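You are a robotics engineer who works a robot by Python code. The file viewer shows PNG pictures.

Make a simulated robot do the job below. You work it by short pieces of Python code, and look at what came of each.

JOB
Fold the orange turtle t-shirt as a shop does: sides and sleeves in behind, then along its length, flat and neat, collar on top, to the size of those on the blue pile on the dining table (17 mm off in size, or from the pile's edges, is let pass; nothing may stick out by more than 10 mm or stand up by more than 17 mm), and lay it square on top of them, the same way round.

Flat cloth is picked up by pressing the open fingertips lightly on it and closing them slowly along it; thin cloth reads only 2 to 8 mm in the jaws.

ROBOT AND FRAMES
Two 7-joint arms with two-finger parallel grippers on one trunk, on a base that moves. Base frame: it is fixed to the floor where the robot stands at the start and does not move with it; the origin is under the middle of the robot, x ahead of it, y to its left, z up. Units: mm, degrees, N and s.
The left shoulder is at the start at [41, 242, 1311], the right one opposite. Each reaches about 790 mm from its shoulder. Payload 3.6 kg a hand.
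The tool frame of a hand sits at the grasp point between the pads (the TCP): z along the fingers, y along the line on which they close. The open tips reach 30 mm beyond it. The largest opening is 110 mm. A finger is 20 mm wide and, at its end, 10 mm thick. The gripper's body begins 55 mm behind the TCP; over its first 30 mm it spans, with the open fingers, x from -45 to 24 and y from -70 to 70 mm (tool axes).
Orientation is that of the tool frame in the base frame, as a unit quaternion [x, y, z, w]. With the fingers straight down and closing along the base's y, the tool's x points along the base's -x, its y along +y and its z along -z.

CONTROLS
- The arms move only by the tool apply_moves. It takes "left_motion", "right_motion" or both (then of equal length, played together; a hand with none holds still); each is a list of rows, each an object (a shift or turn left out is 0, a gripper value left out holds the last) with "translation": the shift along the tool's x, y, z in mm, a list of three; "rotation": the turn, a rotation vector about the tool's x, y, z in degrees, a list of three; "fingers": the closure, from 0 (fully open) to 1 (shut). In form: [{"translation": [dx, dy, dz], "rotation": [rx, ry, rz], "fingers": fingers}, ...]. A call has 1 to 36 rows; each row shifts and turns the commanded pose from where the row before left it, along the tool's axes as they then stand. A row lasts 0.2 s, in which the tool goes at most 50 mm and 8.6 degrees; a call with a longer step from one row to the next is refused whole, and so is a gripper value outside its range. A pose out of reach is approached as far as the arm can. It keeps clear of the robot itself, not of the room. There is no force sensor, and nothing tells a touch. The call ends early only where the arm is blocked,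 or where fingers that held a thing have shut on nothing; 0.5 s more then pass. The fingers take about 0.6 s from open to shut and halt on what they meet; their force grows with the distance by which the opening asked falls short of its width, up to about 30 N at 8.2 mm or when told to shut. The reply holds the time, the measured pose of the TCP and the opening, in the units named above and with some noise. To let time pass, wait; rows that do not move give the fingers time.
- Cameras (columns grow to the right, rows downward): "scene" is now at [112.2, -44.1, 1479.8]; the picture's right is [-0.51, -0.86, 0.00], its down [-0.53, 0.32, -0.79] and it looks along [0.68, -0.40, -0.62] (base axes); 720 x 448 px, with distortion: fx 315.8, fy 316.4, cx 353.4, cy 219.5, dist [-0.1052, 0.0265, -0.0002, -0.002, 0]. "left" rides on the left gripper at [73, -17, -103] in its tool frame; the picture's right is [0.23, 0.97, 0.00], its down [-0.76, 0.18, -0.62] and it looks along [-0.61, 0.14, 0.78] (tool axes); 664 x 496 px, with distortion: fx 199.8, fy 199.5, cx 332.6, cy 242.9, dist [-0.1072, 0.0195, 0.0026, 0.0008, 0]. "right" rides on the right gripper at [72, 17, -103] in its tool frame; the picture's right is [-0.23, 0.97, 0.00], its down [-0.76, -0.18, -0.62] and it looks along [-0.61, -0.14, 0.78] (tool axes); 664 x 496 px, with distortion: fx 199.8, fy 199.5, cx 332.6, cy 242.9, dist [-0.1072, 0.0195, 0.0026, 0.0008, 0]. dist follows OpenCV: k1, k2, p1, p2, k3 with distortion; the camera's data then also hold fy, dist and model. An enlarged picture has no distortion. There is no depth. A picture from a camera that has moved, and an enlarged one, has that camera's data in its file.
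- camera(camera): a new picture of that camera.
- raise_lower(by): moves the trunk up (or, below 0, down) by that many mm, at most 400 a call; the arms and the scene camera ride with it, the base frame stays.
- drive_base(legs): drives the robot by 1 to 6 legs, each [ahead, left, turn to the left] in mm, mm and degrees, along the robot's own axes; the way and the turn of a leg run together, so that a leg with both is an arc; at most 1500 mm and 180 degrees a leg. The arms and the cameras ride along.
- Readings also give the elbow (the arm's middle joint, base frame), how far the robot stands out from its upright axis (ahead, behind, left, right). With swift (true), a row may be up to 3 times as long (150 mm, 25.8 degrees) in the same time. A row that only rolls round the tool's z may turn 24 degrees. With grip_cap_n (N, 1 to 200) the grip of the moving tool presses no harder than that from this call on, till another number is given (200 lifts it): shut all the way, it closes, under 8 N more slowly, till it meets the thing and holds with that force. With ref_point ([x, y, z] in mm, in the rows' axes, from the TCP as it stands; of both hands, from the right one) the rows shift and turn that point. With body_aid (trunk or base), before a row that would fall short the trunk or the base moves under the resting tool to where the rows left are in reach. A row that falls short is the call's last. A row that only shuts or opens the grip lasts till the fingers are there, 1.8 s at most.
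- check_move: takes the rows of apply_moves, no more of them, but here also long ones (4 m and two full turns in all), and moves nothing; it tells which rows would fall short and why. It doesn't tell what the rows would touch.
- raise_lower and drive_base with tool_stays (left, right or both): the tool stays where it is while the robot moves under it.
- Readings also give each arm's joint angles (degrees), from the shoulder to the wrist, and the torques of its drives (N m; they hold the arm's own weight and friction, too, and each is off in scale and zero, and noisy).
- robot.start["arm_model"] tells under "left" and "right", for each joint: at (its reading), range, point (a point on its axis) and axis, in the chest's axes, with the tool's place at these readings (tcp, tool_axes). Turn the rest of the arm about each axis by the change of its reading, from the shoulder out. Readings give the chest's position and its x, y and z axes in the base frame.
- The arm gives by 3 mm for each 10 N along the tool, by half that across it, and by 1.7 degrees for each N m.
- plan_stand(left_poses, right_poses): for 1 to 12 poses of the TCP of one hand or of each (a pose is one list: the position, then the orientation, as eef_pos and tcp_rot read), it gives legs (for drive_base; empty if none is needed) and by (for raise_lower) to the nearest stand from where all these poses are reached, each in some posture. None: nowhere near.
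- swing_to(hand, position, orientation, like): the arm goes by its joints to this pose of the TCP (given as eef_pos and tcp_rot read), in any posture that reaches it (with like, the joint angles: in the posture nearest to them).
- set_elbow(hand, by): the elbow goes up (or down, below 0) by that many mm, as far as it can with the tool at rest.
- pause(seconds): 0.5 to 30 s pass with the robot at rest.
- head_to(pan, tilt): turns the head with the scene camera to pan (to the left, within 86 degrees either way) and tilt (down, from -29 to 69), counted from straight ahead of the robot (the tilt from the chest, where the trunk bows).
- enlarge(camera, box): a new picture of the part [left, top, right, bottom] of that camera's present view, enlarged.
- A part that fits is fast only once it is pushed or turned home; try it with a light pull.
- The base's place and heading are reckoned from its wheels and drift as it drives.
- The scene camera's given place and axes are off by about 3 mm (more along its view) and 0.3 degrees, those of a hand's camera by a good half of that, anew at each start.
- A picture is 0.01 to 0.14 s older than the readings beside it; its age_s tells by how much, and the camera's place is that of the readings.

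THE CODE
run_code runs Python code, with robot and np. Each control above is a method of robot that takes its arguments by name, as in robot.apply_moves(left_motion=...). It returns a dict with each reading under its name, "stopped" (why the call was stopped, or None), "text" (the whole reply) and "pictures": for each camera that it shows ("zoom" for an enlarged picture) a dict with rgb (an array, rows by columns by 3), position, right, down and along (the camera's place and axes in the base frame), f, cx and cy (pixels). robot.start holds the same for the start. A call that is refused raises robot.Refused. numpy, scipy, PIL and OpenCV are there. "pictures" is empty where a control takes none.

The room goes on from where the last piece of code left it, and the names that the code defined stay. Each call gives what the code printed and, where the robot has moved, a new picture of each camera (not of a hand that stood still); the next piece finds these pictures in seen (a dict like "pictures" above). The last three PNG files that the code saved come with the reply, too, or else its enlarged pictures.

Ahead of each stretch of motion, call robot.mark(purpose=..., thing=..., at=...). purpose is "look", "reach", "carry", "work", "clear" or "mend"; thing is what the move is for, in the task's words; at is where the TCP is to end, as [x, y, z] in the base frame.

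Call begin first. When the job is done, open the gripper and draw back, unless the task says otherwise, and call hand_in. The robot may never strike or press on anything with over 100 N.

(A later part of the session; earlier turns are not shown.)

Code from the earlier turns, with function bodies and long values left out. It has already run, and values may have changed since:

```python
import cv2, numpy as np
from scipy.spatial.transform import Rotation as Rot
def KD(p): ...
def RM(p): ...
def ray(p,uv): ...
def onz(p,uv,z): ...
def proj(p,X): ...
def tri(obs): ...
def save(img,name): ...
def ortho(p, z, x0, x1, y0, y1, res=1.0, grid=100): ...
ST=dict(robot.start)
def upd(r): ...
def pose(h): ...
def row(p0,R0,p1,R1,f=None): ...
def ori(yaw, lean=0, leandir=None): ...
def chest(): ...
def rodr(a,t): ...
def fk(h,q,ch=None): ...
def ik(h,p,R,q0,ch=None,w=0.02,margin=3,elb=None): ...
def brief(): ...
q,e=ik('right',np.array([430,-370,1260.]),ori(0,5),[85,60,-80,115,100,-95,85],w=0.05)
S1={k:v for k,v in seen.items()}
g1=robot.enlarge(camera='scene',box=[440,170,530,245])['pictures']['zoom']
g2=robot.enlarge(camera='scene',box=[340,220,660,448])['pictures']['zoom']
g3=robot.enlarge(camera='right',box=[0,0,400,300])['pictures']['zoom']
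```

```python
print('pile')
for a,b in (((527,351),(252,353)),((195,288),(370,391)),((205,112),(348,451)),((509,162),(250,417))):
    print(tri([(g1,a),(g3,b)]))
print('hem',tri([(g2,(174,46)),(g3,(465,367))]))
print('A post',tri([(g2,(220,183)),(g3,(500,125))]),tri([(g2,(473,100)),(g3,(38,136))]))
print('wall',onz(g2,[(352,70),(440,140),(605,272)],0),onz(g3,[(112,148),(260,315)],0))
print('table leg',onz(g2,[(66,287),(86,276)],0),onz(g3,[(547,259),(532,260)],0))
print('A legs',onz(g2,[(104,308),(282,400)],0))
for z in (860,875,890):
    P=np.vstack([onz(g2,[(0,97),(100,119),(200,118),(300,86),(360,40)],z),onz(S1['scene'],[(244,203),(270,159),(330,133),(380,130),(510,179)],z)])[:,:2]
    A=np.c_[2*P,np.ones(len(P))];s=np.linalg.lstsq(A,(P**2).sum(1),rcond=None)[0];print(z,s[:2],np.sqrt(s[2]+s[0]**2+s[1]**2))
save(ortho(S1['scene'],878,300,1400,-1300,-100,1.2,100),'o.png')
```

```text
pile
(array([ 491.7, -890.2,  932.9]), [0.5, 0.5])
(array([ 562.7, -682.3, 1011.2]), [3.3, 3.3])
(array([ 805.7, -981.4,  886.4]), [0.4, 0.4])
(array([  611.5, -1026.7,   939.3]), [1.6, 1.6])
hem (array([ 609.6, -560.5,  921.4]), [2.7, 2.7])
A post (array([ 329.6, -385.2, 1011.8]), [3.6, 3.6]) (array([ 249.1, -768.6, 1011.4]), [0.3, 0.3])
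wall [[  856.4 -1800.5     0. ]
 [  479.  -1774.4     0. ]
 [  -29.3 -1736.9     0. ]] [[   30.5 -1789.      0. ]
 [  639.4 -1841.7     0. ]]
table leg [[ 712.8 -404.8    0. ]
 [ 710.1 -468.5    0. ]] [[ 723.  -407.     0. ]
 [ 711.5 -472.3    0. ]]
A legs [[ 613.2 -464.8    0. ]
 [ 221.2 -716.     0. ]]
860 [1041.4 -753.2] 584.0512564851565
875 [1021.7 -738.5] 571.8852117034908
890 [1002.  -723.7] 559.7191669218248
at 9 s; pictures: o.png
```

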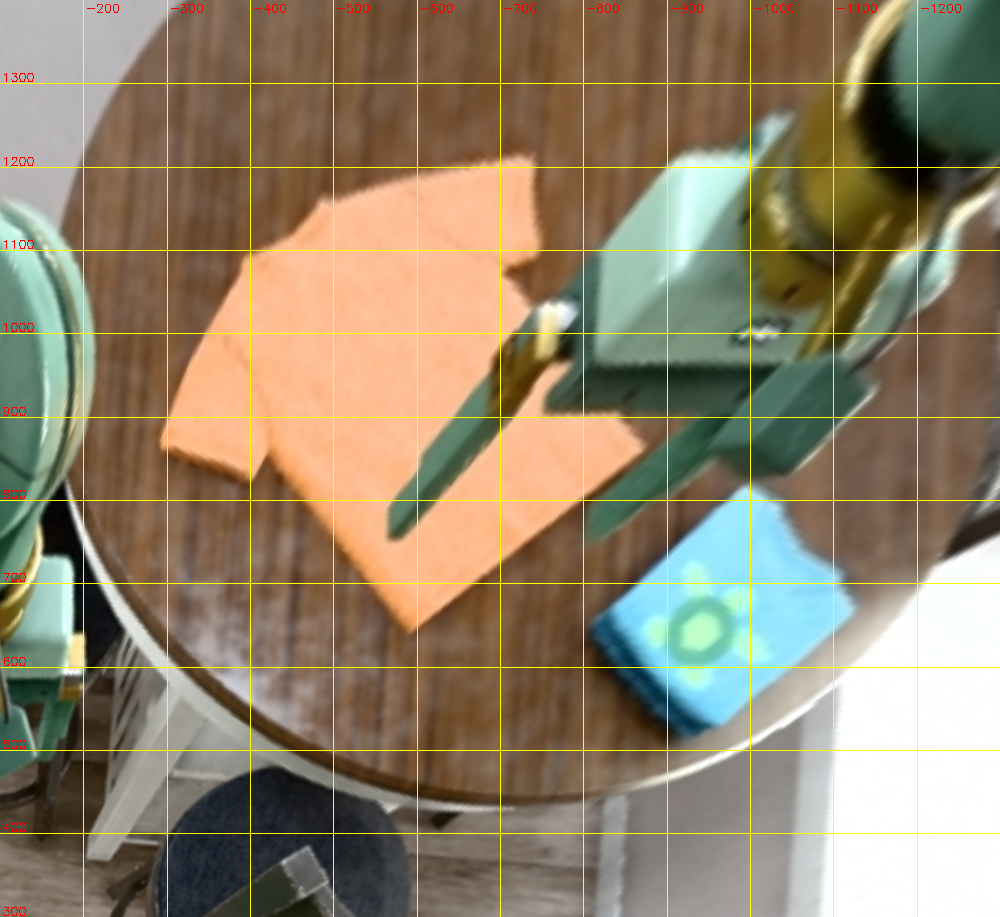

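```python
def leg_to(x,y,th,frm=None):
    x0,y0,t0=frm if frm is not None else ST['robot x, y, heading']
    a=np.radians(t0);d=np.array([[np.cos(a),np.sin(a)],[-np.sin(a),np.cos(a)]])@np.array([x-x0,y-y0])
    t=np.radians(th-t0)
    if abs(t)>1e-4:
        V=np.array([[np.sin(t),-(1-np.cos(t))],[1-np.cos(t),np.sin(t)]])/t;d=np.linalg.solve(V,d)
    return [float(d[0]),float(d[1]),float(th-t0)]
def W(a,l,z=None,frm=None):
    x0,y0,t0=frm if frm is not None else ST['robot x, y, heading'];t=np.radians(t0)
    v=[x0+a*np.cos(t)-l*np.sin(t),y0+a*np.sin(t)+l*np.cos(t)]
    return np.array(v+([z] if z is not None else []))
robot.mark(purpose='reach',thing='orange turtle t-shirt',at=W(430,-370,1260,(440,-70,-50)).tolist())
L=leg_to(440,-70,-50);print(L)
r=upd(robot.drive_base(legs=[L]));brief()
```

```text
[440.2746292752268, 129.5298292086267, -49.8]
clock 14.4
left_eef_pos [635.7, -358.8, 1180.5]
left_tcp_rot [0.418, 0.908, 0.0, 0.002]
left_width 110.0
left_joint angles [102.3, 2.7, -108.6, 99.8, 122.3, -83.8, 118.2]
left_elbow [837.1, -172.0, 1461.9]
right_eef_pos [442.1, -632.3, 1259.5]
right_tcp_rot [0.419, 0.907, -0.018, 0.041]
right_width 110.0
right_joint angles [89.8, 68.5, -81.4, 105.9, 126.1, -113.9, 74.8]
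right_elbow [157.9, -531.9, 1412.2]
robot x, y, heading [449.3, -61.8, -49.7]
chest position [449.4, -70.7, 1411.4]
chest axes [[0.6488, -0.7607, -0.0206], [0.7608, 0.6489, 0.0002], [0.0132, -0.0158, 0.9998]]
trunk travel left (down, up) [-525.0, 238.0]
stands out [470.0, 300.0, 300.0, 590.0]
stopped None
at 14 s; pictures: scene, right, left
```

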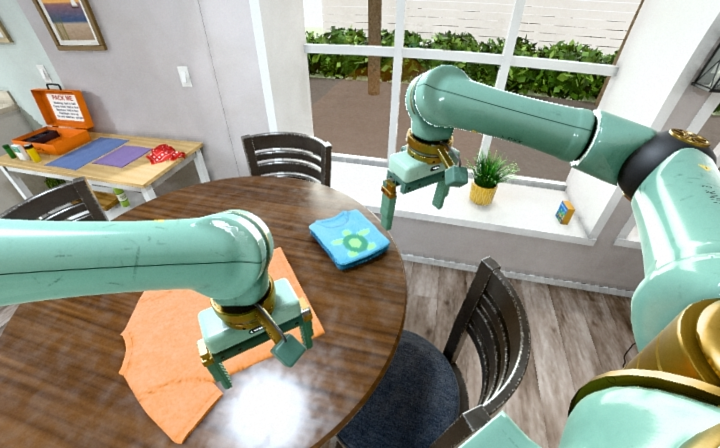

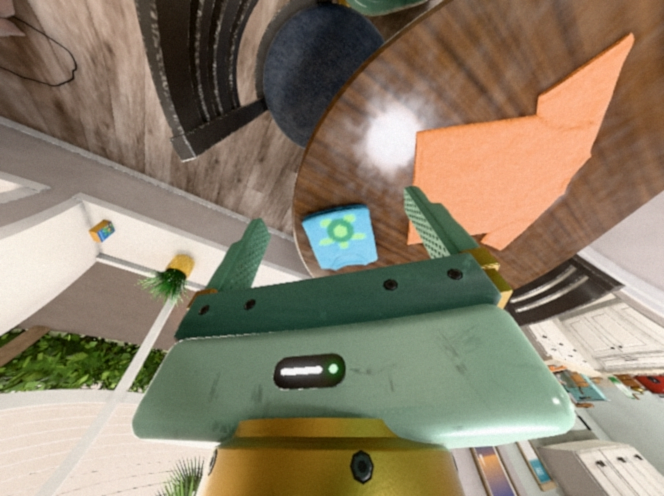

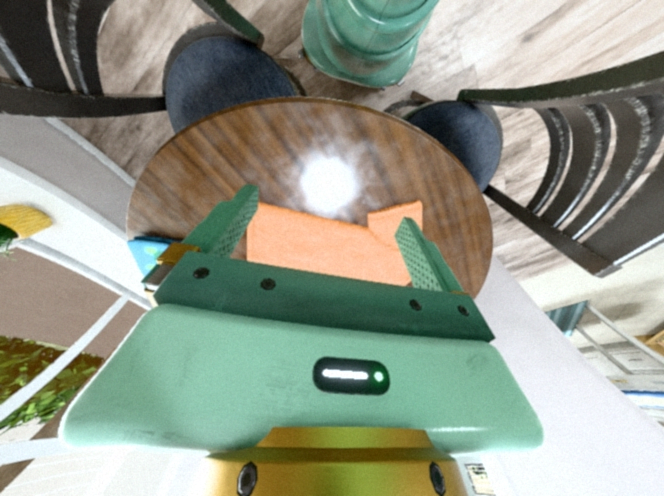

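```python
S2=dict(seen)
h1=robot.enlarge(camera='scene',box=[290,200,410,275])['pictures']['zoom']
h2=robot.enlarge(camera='right',box=[285,190,395,280])['pictures']['zoom']
h3=robot.enlarge(camera='left',box=[200,0,520,200])['pictures']['zoom']
for n,p in (('h1',h1),('h2',h2),('h3',h3)): save(p['rgb'],n+'.png')
TH=ST['robot x, y, heading'][2]
P=W(430,370,1260)
q,e=ik('left',P,ori(TH,5),[85,60,-80,115,100,-95,85],w=0.05);print(q,e)
robot.mark(purpose='reach',thing='orange turtle t-shirt',at=P.tolist())
r=upd(robot.swing_to(hand='left',position=P.tolist(),orientation=ori(TH,5).as_quat().tolist(),like=q.tolist()))
r=upd(robot.head_to(pan=-5,tilt=52));brief()
```

```text
[  90.3   68.5  -82.   105.   126.1 -113.8   73.7] 0.05088735520146756
clock 18.2
left_eef_pos [1010.0, -150.6, 1259.8]
left_tcp_rot [0.42, 0.906, -0.019, 0.041]
left_width 110.0
left_joint angles [88.0, 68.6, -79.8, 105.3, 125.3, -113.9, 73.7]
left_elbow [951.2, 145.9, 1412.2]
right_eef_pos [442.5, -632.5, 1259.4]
right_tcp_rot [0.419, 0.907, -0.018, 0.04]
right_width 110.0
right_joint angles [89.3, 68.5, -81.5, 105.9, 125.4, -113.3, 74.5]
right_elbow [157.0, -530.9, 1414.9]
robot x, y, heading [449.3, -61.8, -49.7]
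chest position [449.6, -70.7, 1415.3]
chest axes [[0.6488, -0.7607, -0.02], [0.7609, 0.6489, 0.0], [0.013, -0.0152, 0.9998]]
trunk travel left (down, up) [-525.0, 238.0]
stands out [470.0, 300.0, 590.0, 590.0]
stopped None
at 18 s; pictures: scene, left, h1.png, h2.png, h3.png
```

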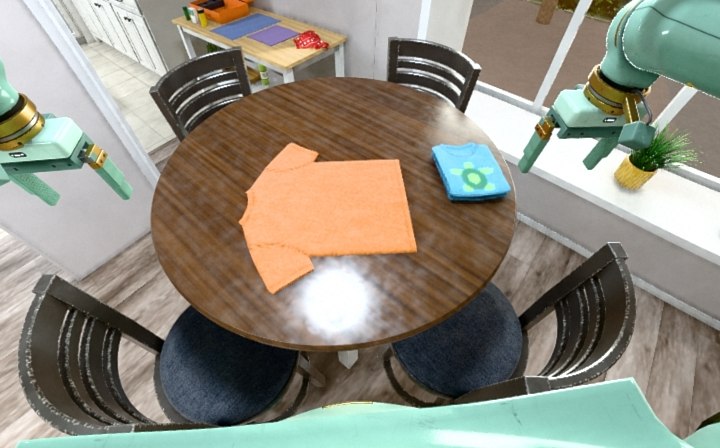

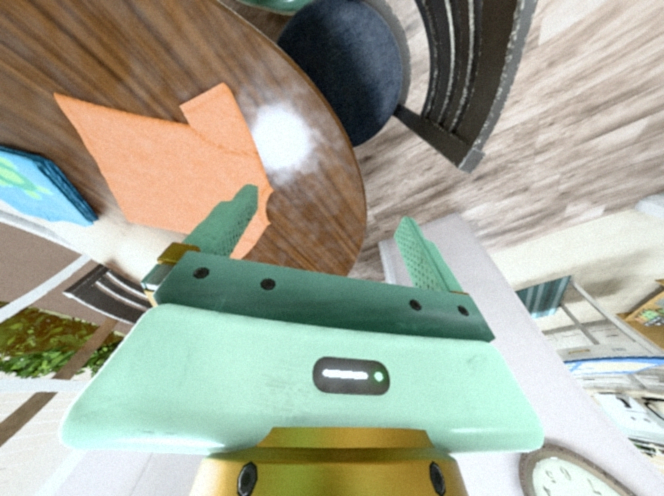

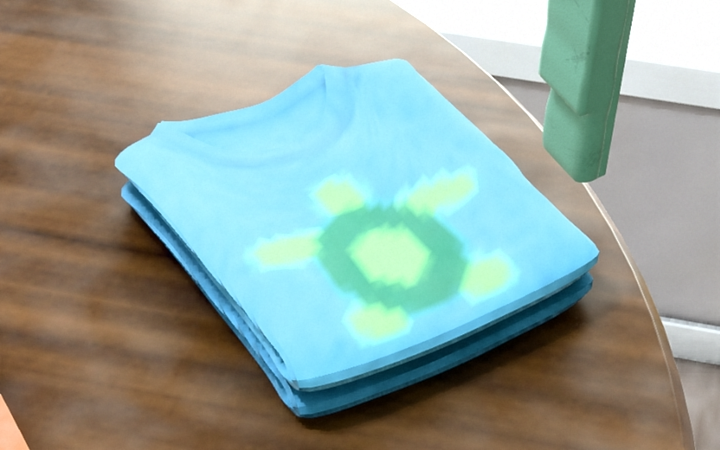

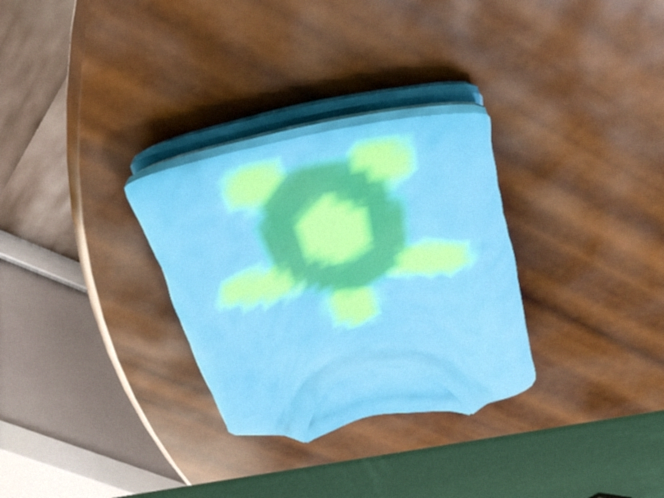

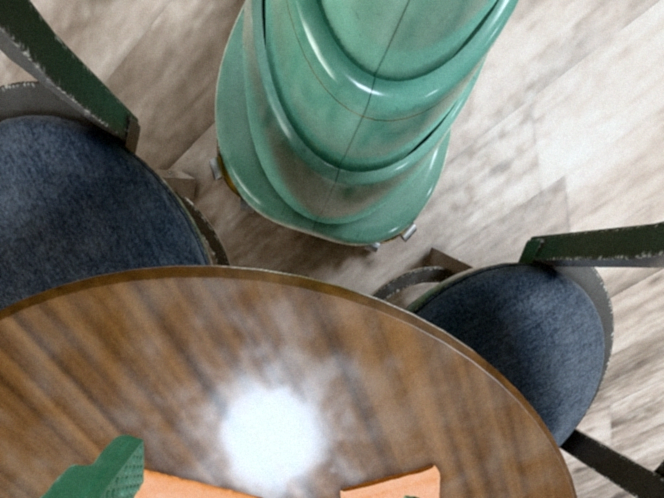

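```python
S3=dict(seen)
k1=robot.enlarge(camera='scene',box=[200,130,460,300])['pictures']['zoom']
k2=robot.enlarge(camera='right',box=[390,20,650,260])['pictures']['zoom']
k3=robot.enlarge(camera='left',box=[30,60,290,260])['pictures']['zoom']
```

```text
at 18 s; pictures: 043_zoom.png, 044_zoom.png, 045_zoom.png
```

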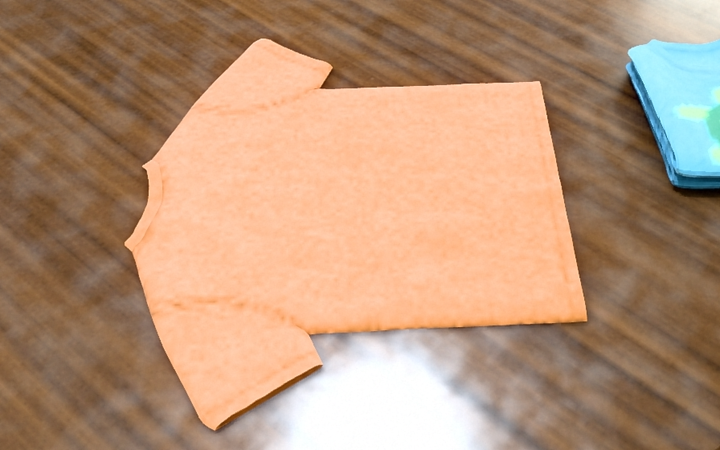

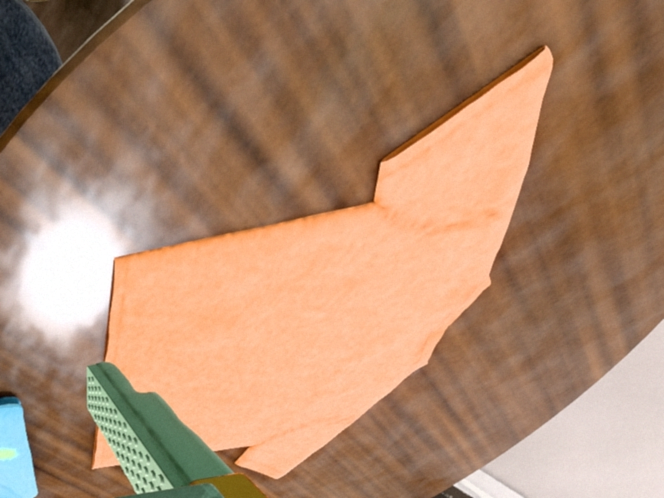

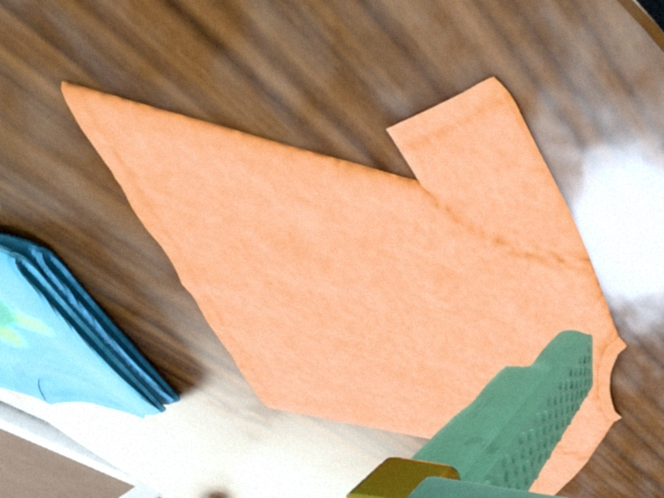

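```python
pts={'hemN':[(k1,(587,320)),(k2,(115,258)),(k3,(62,82))],
'hemF':[(k1,(540,82)),(k2,(92,469)),(k3,(265,406))],
'pitN':[(k1,(307,333)),(k2,(375,202)),(k3,(418,181))],
'cuffNlow':[(k1,(322,364)),(k2,(381,161)),(k3,(387,129))],
'cuffNtop':[(k1,(214,430)),(k2,(546,46)),(k3,(494,77))],
'colN':[(k1,(125,243)),(k2,(490,284)),(k3,(626,346))],
'colF':[(k1,(143,166)),(k2,(427,364)),(k3,(621,418))],
'cuffFtop':[(k1,(262,39)),(k2,(278,478))],
'cuffFlow':[(k1,(332,66)),(k2,(234,463))],
'pitF':[(k1,(320,88)),(k2,(247,447))]}
for n,o in pts.items(): print(n,tri(o),tri(o[1:]) if len(o)>2 else '')
pp={'nearR':[(h1,(599,252)),(h2,(125,187))],'nearL':[(h1,(296,380)),(h2,(490,116))],'farL':[(h1,(115,162)),(h2,(535,380))],'colL':[(h1,(162,122)),(h2,(472,414))],'colR':[(h1,(322,65)),(h2,(306,442))],'farR':[(h1,(405,60)),(h2,(229,433))],'nearLbot':[(h1,(302,418)),(h2,(478,84))],'nearRbot':[(h1,(592,286)),(h2,(133,160))]}
for n,o in pp.items(): print(n,tri(o))
```

```text
hemN (array([ 614.8, -566.3,  909.9]), [2.4, 1.4, 1.6]) (array([ 616.2, -566.1,  910.5]), [0.6, 0.6])
hemF (array([ 819.5, -830.7,  912.7]), [2.6, 0.6, 2.1]) (array([ 820.2, -831.3,  913.8]), [0.7, 0.7])
pitN (array([ 821.4, -402.9,  908.8]), [2.0, 1.0, 1.1]) (array([ 822.2, -403.1,  909.7]), [0.2, 0.2])
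cuffNlow (array([ 787.9, -384.6,  909.9]), [1.3, 0.7, 1.2]) (array([ 788.6, -384.5,  910.4]), [0.7, 0.7])
cuffNtop (array([ 824.7, -281.7,  908.1]), [2.5, 2.1, 0.5]) (array([ 826. , -281.7,  909.3]), [0.6, 0.6])
colN (array([1046.2, -377.8,  905.8]), [3.3, 2.1, 1.4]) (array([1047.4, -377.7,  907.3]), [0.2, 0.2])
colF (array([1112.9, -463. ,  906.6]), [4.5, 1.5, 3.5]) (array([1114.5, -462.9,  908.4]), [1.4, 1.4])
cuffFtop (array([1141.6, -694.3,  915.4]), [1.5, 1.5]) 
cuffFlow (array([1041.1, -709. ,  909.8]), [0.5, 0.5]) 
pitF (array([1033.7, -676.1,  903.3]), [1.4, 1.4]) 
nearR (array([ 484.3, -871.2,  946.2]), [2.4, 2.4])
nearL (array([ 615.8, -760. ,  946.6]), [3.0, 3.0])
farL (array([ 740.4, -895.8,  948.4]), [1.7, 1.7])
colL (array([ 726.4, -937.4,  945.6]), [2.4, 2.4])
colR (array([ 649.6, -999.1,  948.6]), [2.3, 2.3])
farR (array([  603.8, -1008.6,   951. ]), [2.4, 2.4])
nearLbot (array([ 613.9, -760.3,  921. ]), [3.2, 3.2])
nearRbot (array([ 486.5, -872.7,  921.3]), [2.8, 2.8])
at 18 s; pictures: none, as the robot has not moved
```

```python
m1=robot.enlarge(camera='left',box=[0,135,110,235])['pictures']['zoom']
m2=robot.enlarge(camera='scene',box=[415,135,525,210])['pictures']['zoom']
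m3=robot.enlarge(camera='scene',box=[230,180,320,300])['pictures']['zoom']
```

```text
at 18 s; pictures: 046_zoom.png, 047_zoom.png, 048_zoom.png
```

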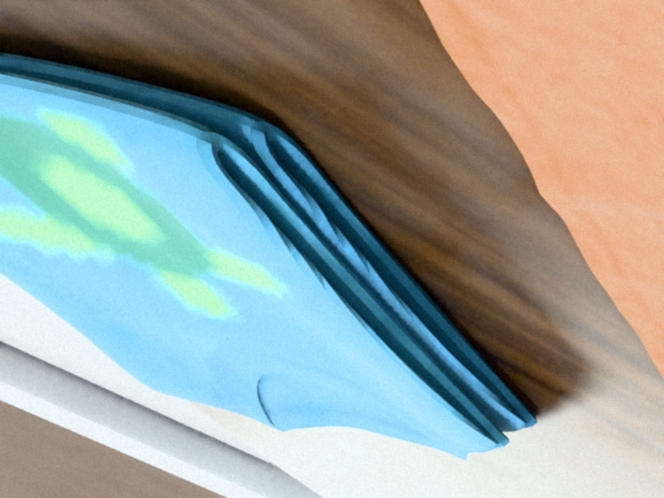

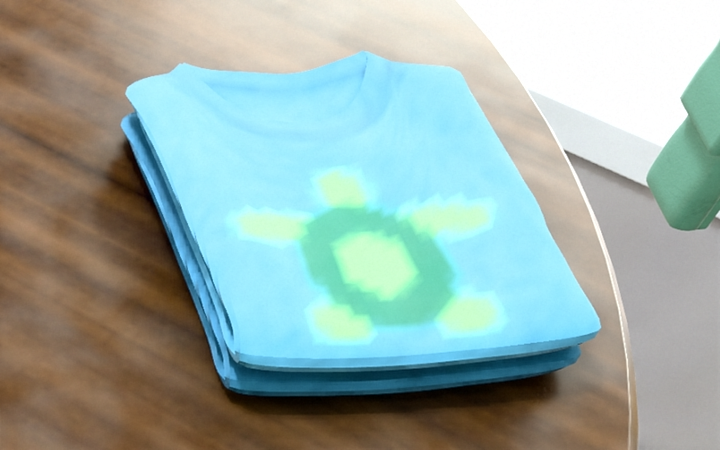

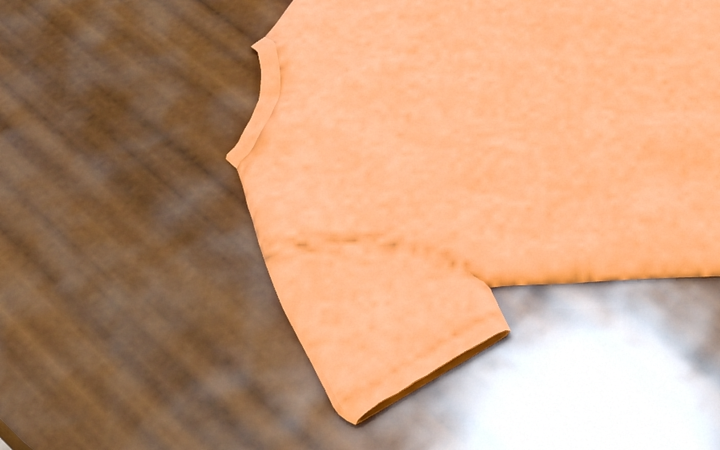

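```python
def plan(p,z,c,ang,a0,a1,l0,l1,res=0.5,grid=20,lab=True):
    # up = direction ang, left = ang+90; origin c
    t=np.radians(ang);ea=np.array([np.cos(t),np.sin(t)]);el=np.array([-np.sin(t),np.cos(t)])
    A,L=np.meshgrid(np.arange(a1,a0,-res),np.arange(l1,l0,-res),indexing='ij')
    XY=np.array(c[:2])+A.reshape(-1,1)*ea+L.reshape(-1,1)*el
    uv=proj(p,np.c_[XY,np.full(len(XY),z)]).astype(np.float32).reshape(A.shape+(2,))
    im=cv2.remap(np.ascontiguousarray(p['rgb']),uv[...,0],uv[...,1],cv2.INTER_CUBIC)
    if grid:
        ov=im.copy()
        for x in np.arange(np.ceil(a0/grid)*grid,a1,grid):
            v=int(round((a1-x)/res));cv2.line(ov,(0,v),(im.shape[1],v),(0,0,0),1)
        for y in np.arange(np.ceil(l0/grid)*grid,l1,grid):
            u=int(round((l1-y)/res));cv2.line(ov,(u,0),(u,im.shape[0]),(0,0,0),1)
        im=cv2.addWeighted(im,0.75,ov,0.25,0)
        for x in np.arange(np.ceil(a0/grid)*grid,a1,grid):
            cv2.putText(im,str(int(x)),(2,int((a1-x)/res)-2),0,0.38,(255,255,0),1)
        for y in np.arange(np.ceil(l0/grid)*grid,l1,grid):
            cv2.putText(im,str(int(y)),(int((l1-y)/res)+2,12),0,0.38,(255,255,0),1)
    return im
PC=np.array([615,-888.]);PA=-49.5
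save(np.hstack([plan(p,947,PC,PA,-140,140,-120,120) for p in (h1,h2,m2)]),'p.png')
SC=np.array([717,-698.5]);SA=37.6
save(plan(k1,909,SC,SA,-40,500,-320,320,0.65,20),'s.png')
```

```text
at 18 s; pictures: p.png, s.png
```

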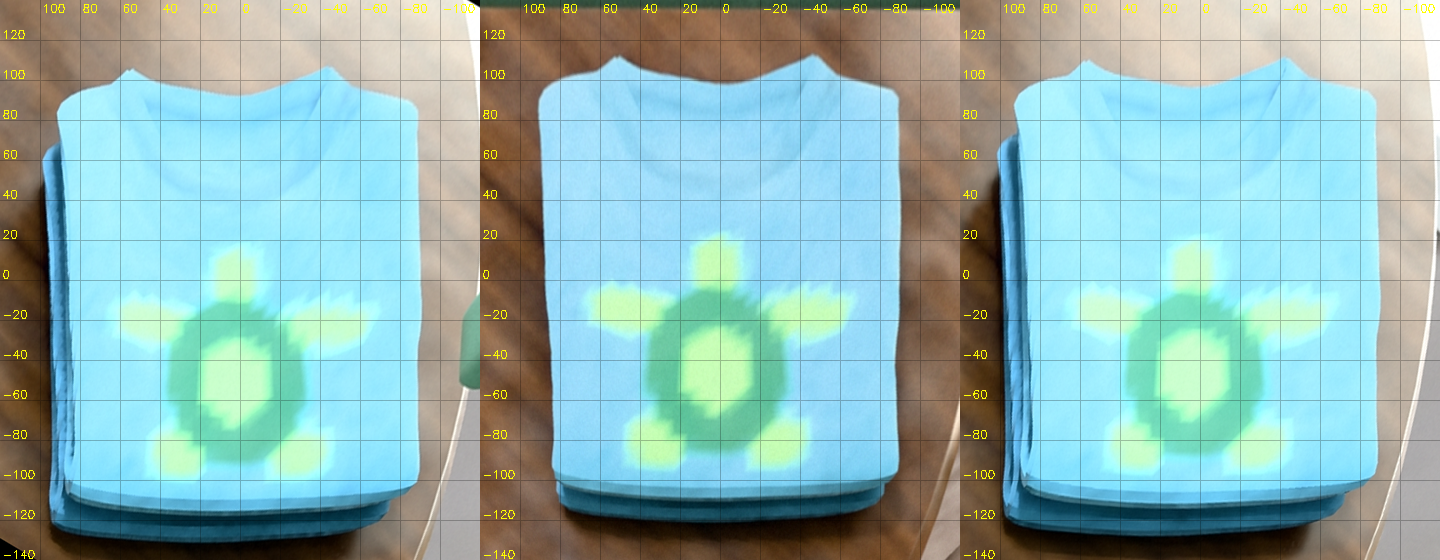

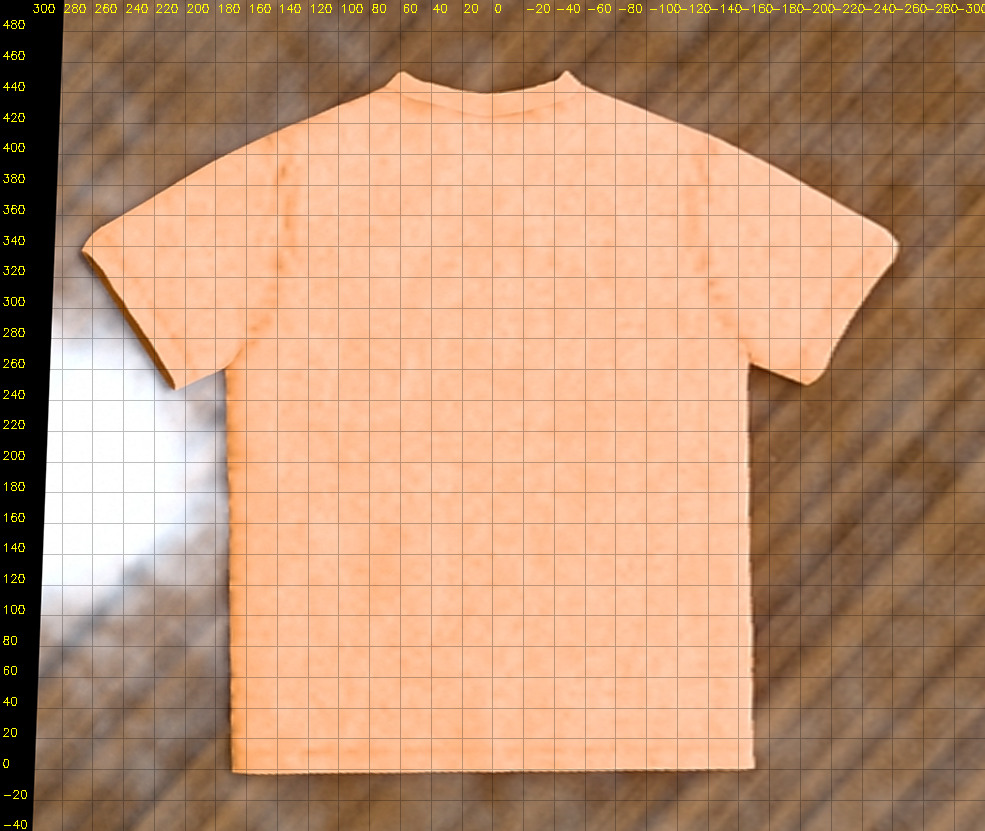

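```python
robot.mark(purpose='reach',thing='orange turtle t-shirt',at=W(430,370,1080).tolist())
r=upd(robot.raise_lower(by=-180));brief()
n1=robot.enlarge(camera='scene',box=[130,60,560,400])['pictures']['zoom']
```

```text
clock 20.9
left_eef_pos [1009.8, -150.3, 1080.6]
left_tcp_rot [0.42, 0.906, -0.019, 0.041]
left_width 110.0
left_joint angles [87.1, 73.1, -71.6, 112.8, 127.7, -117.9, 78.5]
left_elbow [964.0, 146.1, 1219.9]
right_eef_pos [442.1, -632.1, 1080.5]
right_tcp_rot [0.419, 0.907, -0.018, 0.042]
right_width 110.0
right_joint angles [87.3, 72.9, -71.8, 113.6, 127.9, -118.0, 79.8]
right_elbow [156.1, -545.1, 1220.1]
robot x, y, heading [449.3, -61.7, -49.7]
chest position [470.6, -95.2, 1231.5]
chest axes [[0.645, -0.7562, -0.1103], [0.7609, 0.6489, 0.0], [0.0716, -0.0839, 0.9939]]
trunk travel left (down, up) [-345.0, 418.0]
stands out [470.0, 300.0, 600.0, 600.0]
stopped None
at 21 s; pictures: scene, right, left, 050_zoom.png
```

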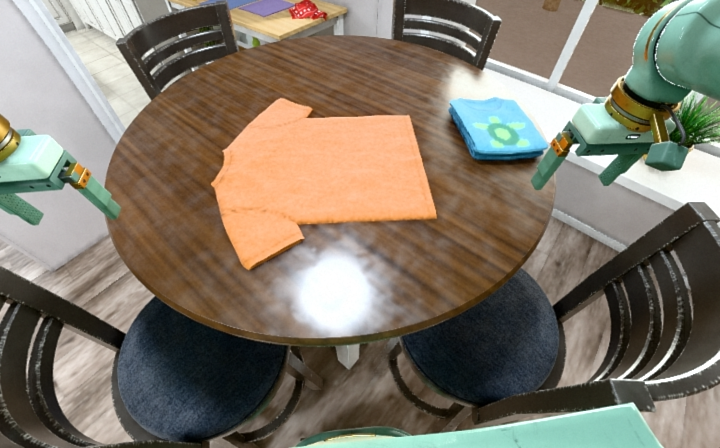

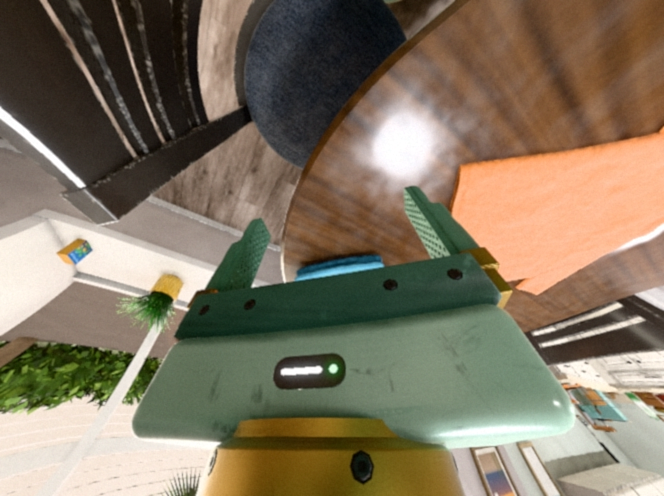

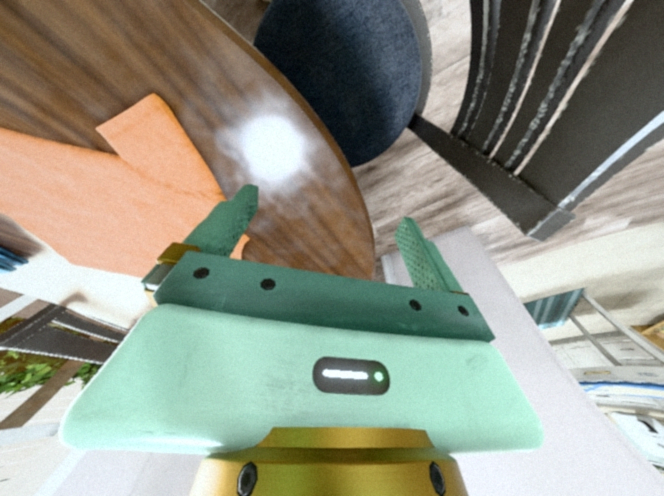

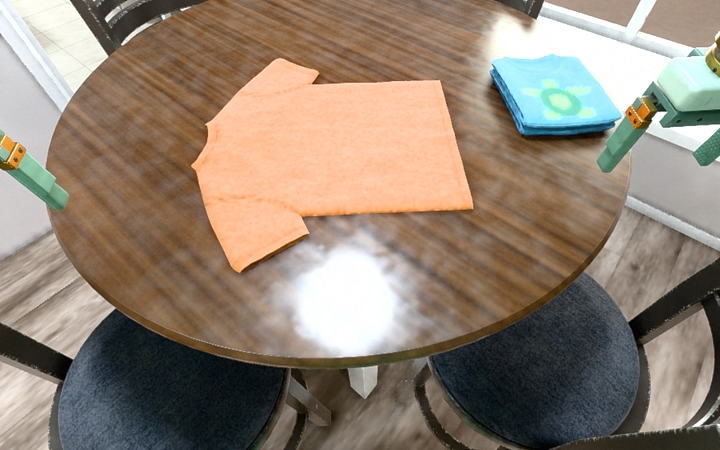

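```python
SA=38.2;SC=np.array([717.3,-698.8])
def frame(c,a):
    global EU,EV,SC,SA
    SC=np.array(c,float);SA=a;t=np.radians(a);EU=np.array([np.cos(t),np.sin(t),0]);EV=np.array([-np.sin(t),np.cos(t),0])
frame(SC,SA)
def UV(u,v,z): return np.r_[SC,0]+u*EU+v*EV+np.array([0,0,z])
def toUV(X):
    X=np.atleast_2d(X)-np.r_[SC,0];return np.c_[X@EU,X@EV,X[:,2]]
def view(p,z=909,u0=-60,u1=520,v0=-300,v1=400,res=0.7,grid=20):
    # picture as the robot sees it: up = -v, left = +u ; labels: rows show -v, columns show u
    return plan(p,z,SC,SA-90,-v1,-v0,u0,u1,res,grid)
save(view(n1,907,-160,600,-300,420,0.8,50),'s.png')
P=onz(n1,[(110,302),(170,336),(260,357),(340,360),(430,346),(520,308),(590,250),(47,185),(100,63)],904)[:,:2]
A=np.c_[2*P,np.ones(len(P))];s=np.linalg.lstsq(A,(P**2).sum(1),rcond=None)[0];TC=s[:2];TR=np.sqrt(s[2]+s[0]**2+s[1]**2);print(TC,TR,toUV(np.r_[TC,0]))
print('robot',toUV(np.r_[ST['robot x, y, heading'][:2],0]),'shoulders',toUV(fk('left',ST['left_joint angles'])[2][1]),toUV(fk('right',ST['right_joint angles'])[2][1]))
HD=SA-90
for h,P in(('left',UV(335,232,935)),('left',UV(335,-50,935)),('right',UV(18,148,935)),('right',UV(18,40,935))):
    for dy in(90,-90):
        q,e=ik(h,P,ori(HD+dy),np.r_[ST[h+'_joint angles'][:6],0],w=0.03,elb=1200);print(h,toUV(P),dy,q.round(),round(e,1),toUV(fk(h,q)[2][3]))
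```

```text
[ 974.3 -692.7] 539.2283285792189 [[ 205.7 -154.2    0. ]]
robot [[183.4 666.4   0. ]] shoulders [[ 421.8  617.1 1229.6]] [[ -61.3  598.1 1229.7]]
left [[335. 232. 935.]] 90 [ 121.   17. -144.  106.  121.  -49.  169.] 1.3 [[ 507.5  334.2 1333.5]]
left [[335. 232. 935.]] -90 [  90.   35. -101.  106.  108.  -92.    8.] 0.0 [[ 588.4  354.2 1193.6]]
left [[335. -50. 935.]] 90 [ 86.  -4. -84.  11. 103. -81. 127.] 53.5 [[ 382.1  311.  1176.1]]
left [[335. -50. 935.]] -90 [ 86.  -4. -85.  11. 104. -81. -53.] 53.4 [[ 382.2  311.  1176.1]]
right [[ 18. 148. 935.]] 90 [ 90.  35. -99.  89. 112. -92.  -5.] 0.0 [[-203.6  321.4 1193.2]]
right [[ 18. 148. 935.]] -90 [ 102.   31. -118.   89.  118.  -77.  169.] 0.6 [[-188.3  312.  1244.3]]
right [[ 18.  40. 935.]] 90 [  90.   17. -100.   47.  121.  -92.  -30.] 0.1 [[-110.8  291.4 1188.6]]
right [[ 18.  40. 935.]] -90 [  92.   16. -105.   47.  124.  -89.  149.] 0.1 [[-108.7  290.1 1196.7]]
at 21 s; pictures: s.png
```

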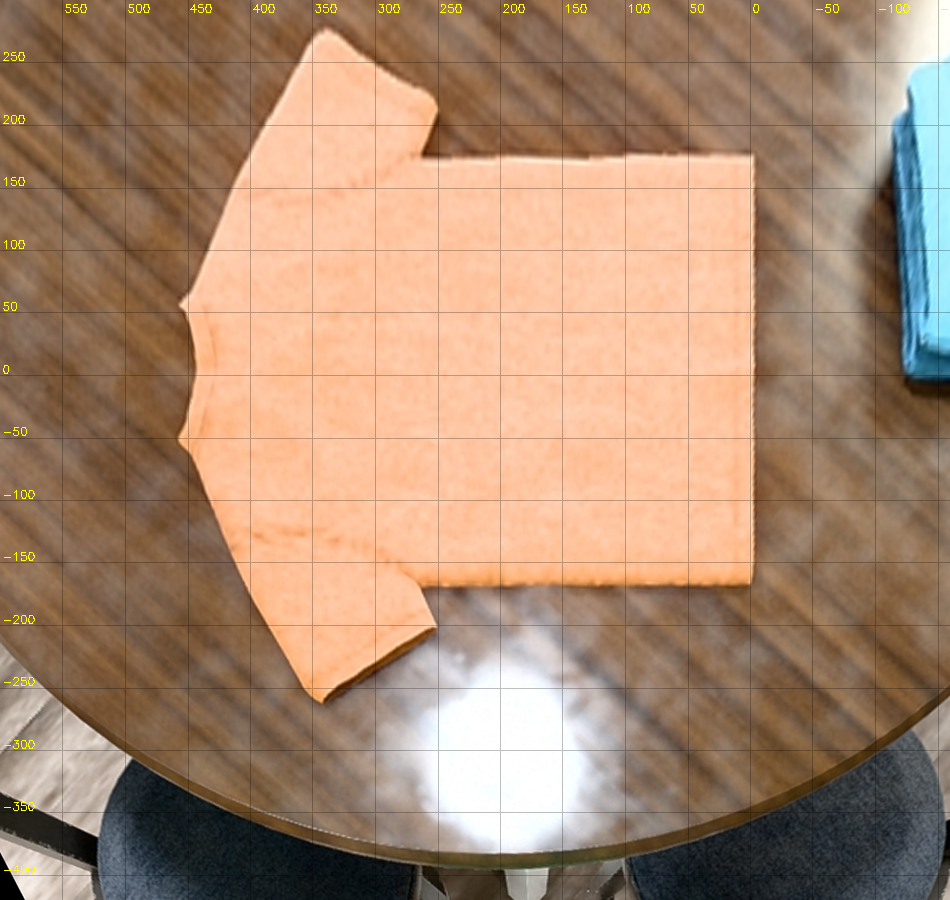

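```python
from scipy.spatial.transform import Slerp
CMD={h:pose(h) for h in('left','right')}
def sync(hs=('left','right')):
    for h in hs: CMD[h]=pose(h)
def fo(w): return float(np.clip(1-w/110,0,1))
def tip2tcp(p,R): return np.array(p,float)-R.apply([0,0,30])
def tipof(h):
    p,R=pose(h);return p+R.apply([0,0,30])
def seg(a,b,n,ease=True):
    # a,b = (p,R); n poses
    t=np.arange(1,n+1)/n
    if ease: t=0.5*t+0.5*(0.5-0.5*np.cos(np.pi*t))
    sl=Slerp([0,1],Rot.concatenate([a[1],b[1]]))
    return [(a[0]+(b[0]-a[0])*x,sl(min(x,1))) for x in t]
def nrows(a,b,v=36,w=6.3):
    return int(max(1,np.ceil(np.linalg.norm(a[0]-b[0])/v),np.ceil(np.degrees((a[1].inv()*b[1]).magnitude())/w)))
def torows(h,path,fing=None,start=None):
    p,R=start or CMD[h];out=[]
    for i,(p1,R1) in enumerate(path):
        f=None if fing is None else (fing[i] if hasattr(fing,'__len__') else fing)
        out.append(row(p,R,p1,R1,f));p,R=p1,R1
    return out
def play(paths,fing={},check=False,**kw):
    args={h+'_motion':torows(h,paths[h],fing.get(h)) for h in paths}
    if check: return robot.check_move(**args)['text']
    r=upd(robot.apply_moves(**args,**kw))
    for h in paths: CMD[h]=paths[h][-1]
    if r['stopped'] or 'short' in r['text']: print('!!',r['stopped'],[l for l in r['text'].split('\n') if 'short' in l or 'block' in l])
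    return r
def rep(hs=('left','right')):
    for h in hs:
        p,R=pose(h);print(h,'tip uv',toUV(tipof(h))[0],'err',p-CMD[h][0],round(np.degrees((R.inv()*CMD[h][1]).magnitude()),2),'w',ST[h+'_width'],'tq',ST[h+'_joint torques'],'q',np.round(ST[h+'_joint angles']),'elb',toUV(np.array(ST[h+'_elbow']))[0])
YAW={'left':HD-90,'right':HD+90}
def T(h,u,v,z,lean=0,dyaw=0,leandir=None):
    # pose with the fingertips at u,v,z ; lean>0: tips point away from the robot
    R=ori(YAW[h]+dyaw,lean,HD if leandir is None else leandir);return tip2tcp(UV(u,v,z),R),R
G={'left':(338,235),'right':(18,148)}
def chk(keys):
    paths={h:[] for h in keys}
    for h in keys: paths[h]=keys[h]
    return play(paths,check=True)
D=210
keys={h:[T(h,*G[h],950),T(h,*G[h],908),T(h,G[h][0],G[h][1]+D-15,930)] for h in G}
for h,rho in(('left',128),('right',41)):
    for a in (30,60,90,135,175):
        keys[h].append(T(h,G[h][0],92+D+rho*np.cos(np.radians(a)),915+rho*np.sin(np.radians(a)),-30*a/175))
print(chk(keys))
```

```text
left hand would fall short: row 3, 4 (row 3: joint 4 at its end (1 is at the shoulder); short by 25.0 mm and 0.0 degrees; another posture of the arm reaches the last pose; with body_aid the robot looks for a place from which the rows are in reach)
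at 21 s; pictures: scene
```

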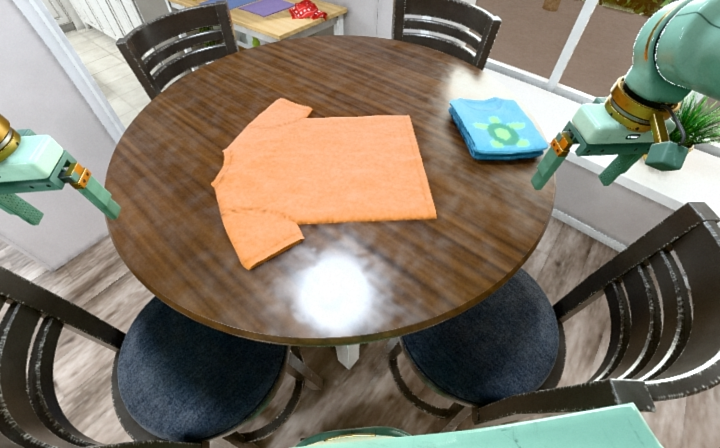

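```python
for ln in (-12,-18):
    keys={h:[T(h,*G[h],950),T(h,*G[h],908),T(h,G[h][0],G[h][1]+D-15,930,ln)] for h in G}
    for h,rho in(('left',128),('right',41)):
        for a in (30,60,90,135,175):
            keys[h].append(T(h,G[h][0],92+D+rho*np.cos(np.radians(a)),915+rho*np.sin(np.radians(a)),ln+(-30-ln)*a/175))
    print(ln,chk(keys))
```

```text
-12 every row is in reach
-18 every row is in reach
at 21 s; pictures: scene
```

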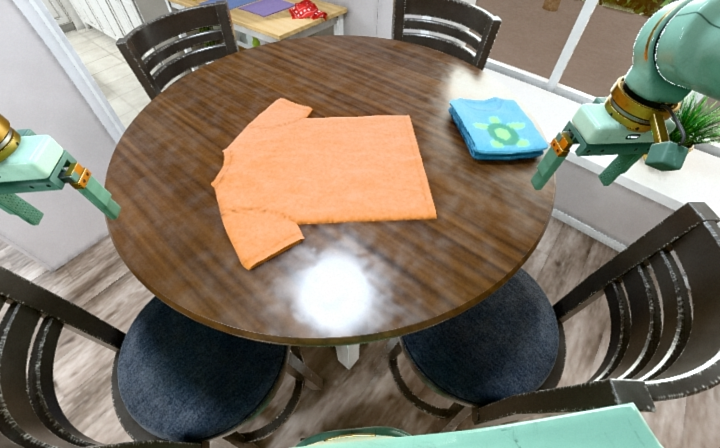

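```python
sync()
tg={h:T(h,*G[h],936) for h in G}
n=max(nrows(CMD[h],tg[h]) for h in G);print(n)
paths={h:seg(CMD[h],tg[h],n) for h in G}
robot.mark(purpose='reach',thing='near sleeve and hem corner of the orange t-shirt',at=tg['left'][0].tolist())
r=play(paths,{h:[fo(110-(110-32)*min(1,(i+1)/(n*0.7))) for i in range(n)] for h in G});rep()
zl=robot.enlarge(camera='left',box=[230,120,450,290])['pictures']['zoom']
zr=robot.enlarge(camera='right',box=[220,120,440,290])['pictures']['zoom']
```

```text
15
left tip uv [337.5 234.7 935.2] err [-0.1 -0.6 -0.8] 0.16 w 32.0 tq [14.58, -0.12, 6.02, 1.58, -0.07, 0.18, 0.14] q [  72.   35.  -73.  108.  114. -121.   18.] elb [ 588.8  373.7 1124. ]
right tip uv [ 17.9 147.7 934.4] err [ 0.2 -0.2 -1.6] 0.18 w 32.0 tq [13.19, 1.22, 6.26, 1.85, -0.09, 0.11, -0.03] q [  73.   34.  -70.   91.  112. -120.    6.] elb [-201.2  335.1 1130.1]
at 25 s; pictures: scene, right, left, 058_zoom.png, 059_zoom.png
```

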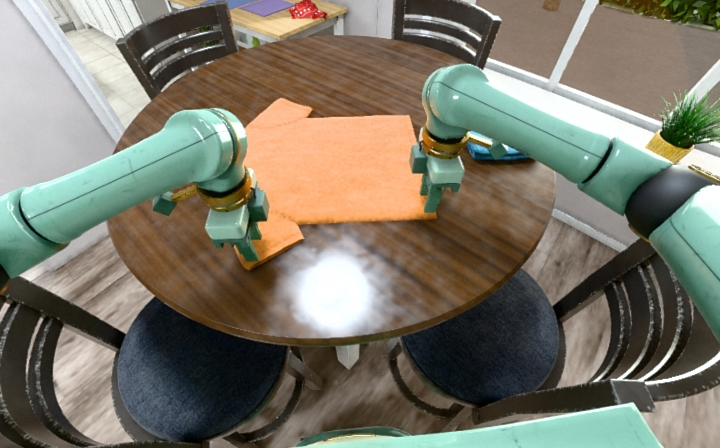

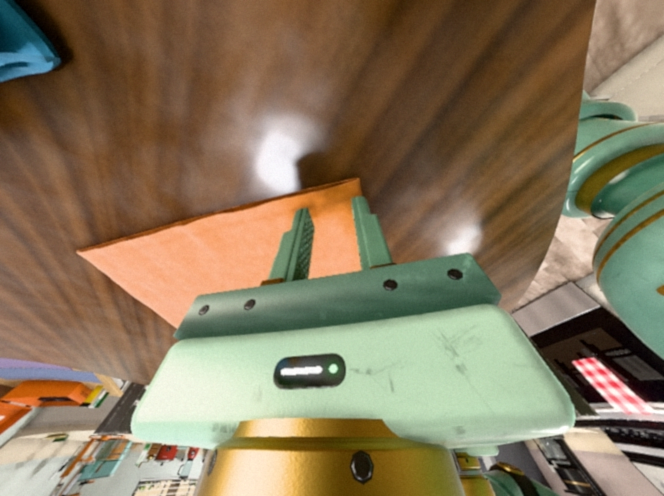

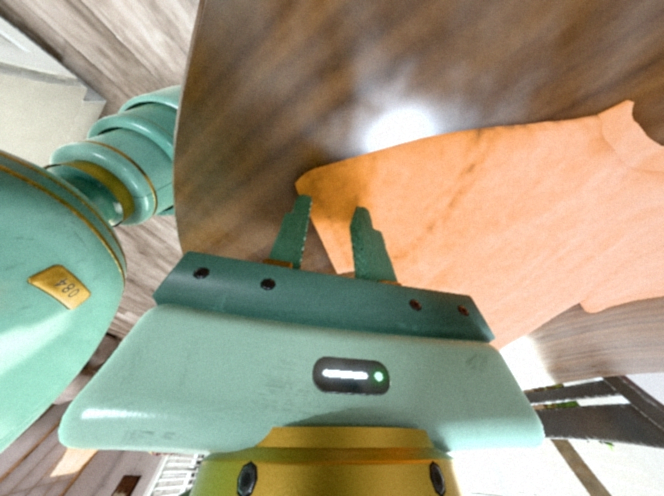

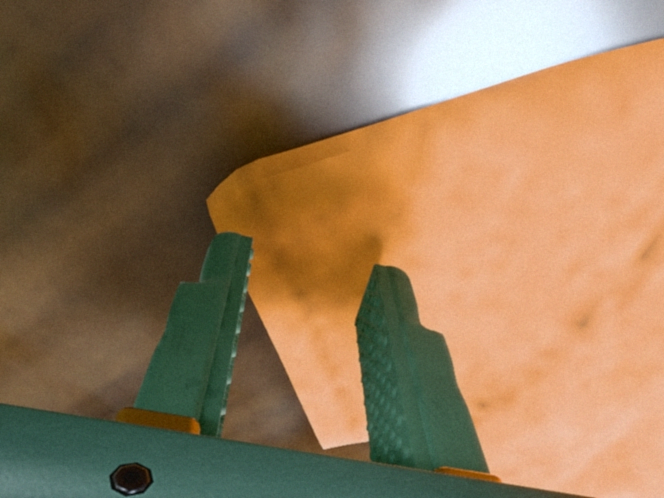

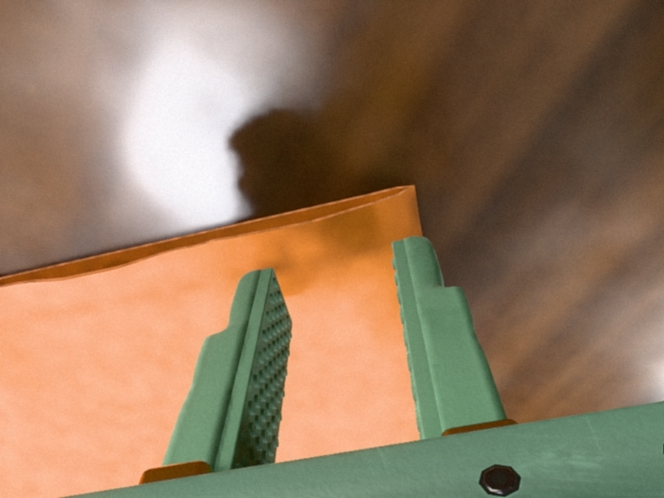

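```python
def footprint(im,h,u0,u1,v0,v1,res,p=None,w=None,col=(255,0,0)):
    p,R=p or pose(h);w=ST[h+'_width'] if w is None else w
    for sg in(1,-1):
        c=[toUV(p+R.apply([x,sg*y,30]))[0] for x,y in((-10,w/2),(10,w/2),(10,w/2+10),(-10,w/2+10))]
        cv2.polylines(im,[np.array([[(u1-a[0])/res,(a[1]-v0)/res] for a in c]).round().astype(np.int32)],True,col,1)
    return im
def local(p,h,z,half=60,res=0.25):
    u,v,_=toUV(tipof(h))[0];u=round(u);v=round(v)
    im=view(p,z,u-half,u+half,v-half,v+half,res,10)
    return footprint(im,h,u-half,u+half,v-half,v+half,res)
save(np.hstack([local(zl,'left',908),local(zr,'right',908)]),'a.png')
print(tri([(zr,(414,186)),(k3,(62,82)),(k2,(115,258))]),tri([(zl,(207,201)),(k2,(546,46)),(k3,(494,77))]))
```

```text
(array([ 616.4, -563.4,  912.9]), [3.3, 1.9, 2.7]) (array([ 824., -281.,  911.]), [3.6, 2.4, 2.0])
at 25 s; pictures: a.png
```

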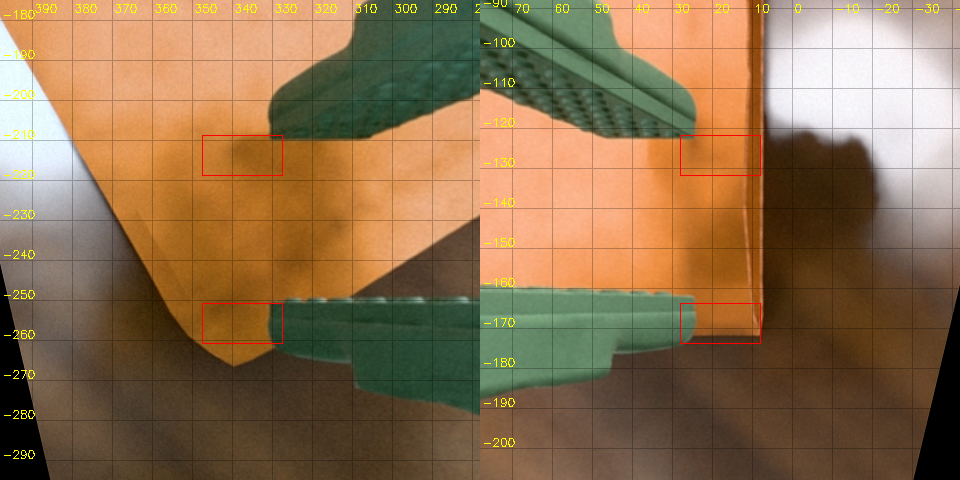

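```python
G={'left':(340,238),'right':(22,150)}
robot.mark(purpose='reach',thing='near sleeve and hem corner of the orange t-shirt',at=T('left',*G['left'],907)[0].tolist())
def goto(tg,fing={},v=36,n=None,**kw):
    n=n or max(nrows(CMD[h],tg[h],v) for h in tg)
    return play({h:seg(CMD[h],tg[h],n) for h in tg},fing,**kw)
goto({h:T(h,*G[h],916) for h in G},n=3);rep()
for z in (912,909):
    goto({h:T(h,*G[h],z) for h in G},n=1);rep()
```

```text
left tip uv [339.5 237.4 916.9] err [ 0.1 -0.8  0.9] 0.23 w 32.0 tq [11.83, 0.69, 3.95, 1.58, -0.26, 0.04, 0.2] q [  69.   36.  -73.  108.  110. -120.   16.] elb [ 590.1  380.3 1112.9]
right tip uv [ 21.3 150.2 916.8] err [-0.6 -0.3  0.8] 0.26 w 32.0 tq [11.98, 1.07, 4.78, 1.73, 0.15, 0.05, -0.02] q [  71.   33.  -70.   90.  108. -118.    4.] elb [-197.8  337.6 1120. ]
left tip uv [339.4 237.5 916.6] err [-0.2 -0.7  4.6] 0.24 w 32.0 tq [8.05, -1.01, 1.93, 1.1, 0.2, 0.47, 0.08] q [  69.   36.  -73.  108.  109. -120.   16.] elb [ 590.4  380.2 1112.1]
right tip uv [ 21.3 150.2 916.5] err [-0.7 -0.1  4.5] 0.35 w 32.0 tq [8.36, -0.11, 3.17, 1.0, 0.43, 0.72, -0.12] q [  71.   33.  -70.   90.  108. -117.    4.] elb [-197.4  338.4 1119. ]
left tip uv [339.4 237.6 916.5] err [-0.2 -0.6  7.5] 0.26 w 32.0 tq [5.26, -0.63, 0.31, 0.66, 0.35, 0.59, 0.15] q [  68.   36.  -73.  108.  109. -119.   16.] elb [ 590.4  380.2 1112.1]
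right tip uv [ 21.4 150.2 916.3] err [-0.7  0.   7.3] 0.48 w 32.0 tq [5.88, -0.8, 1.51, 0.31, 0.52, 1.12, -0.1] q [  71.   33.  -70.   90.  107. -117.    4.] elb [-197.4  338.4 1119. ]
at 27 s; pictures: scene, right, left
```

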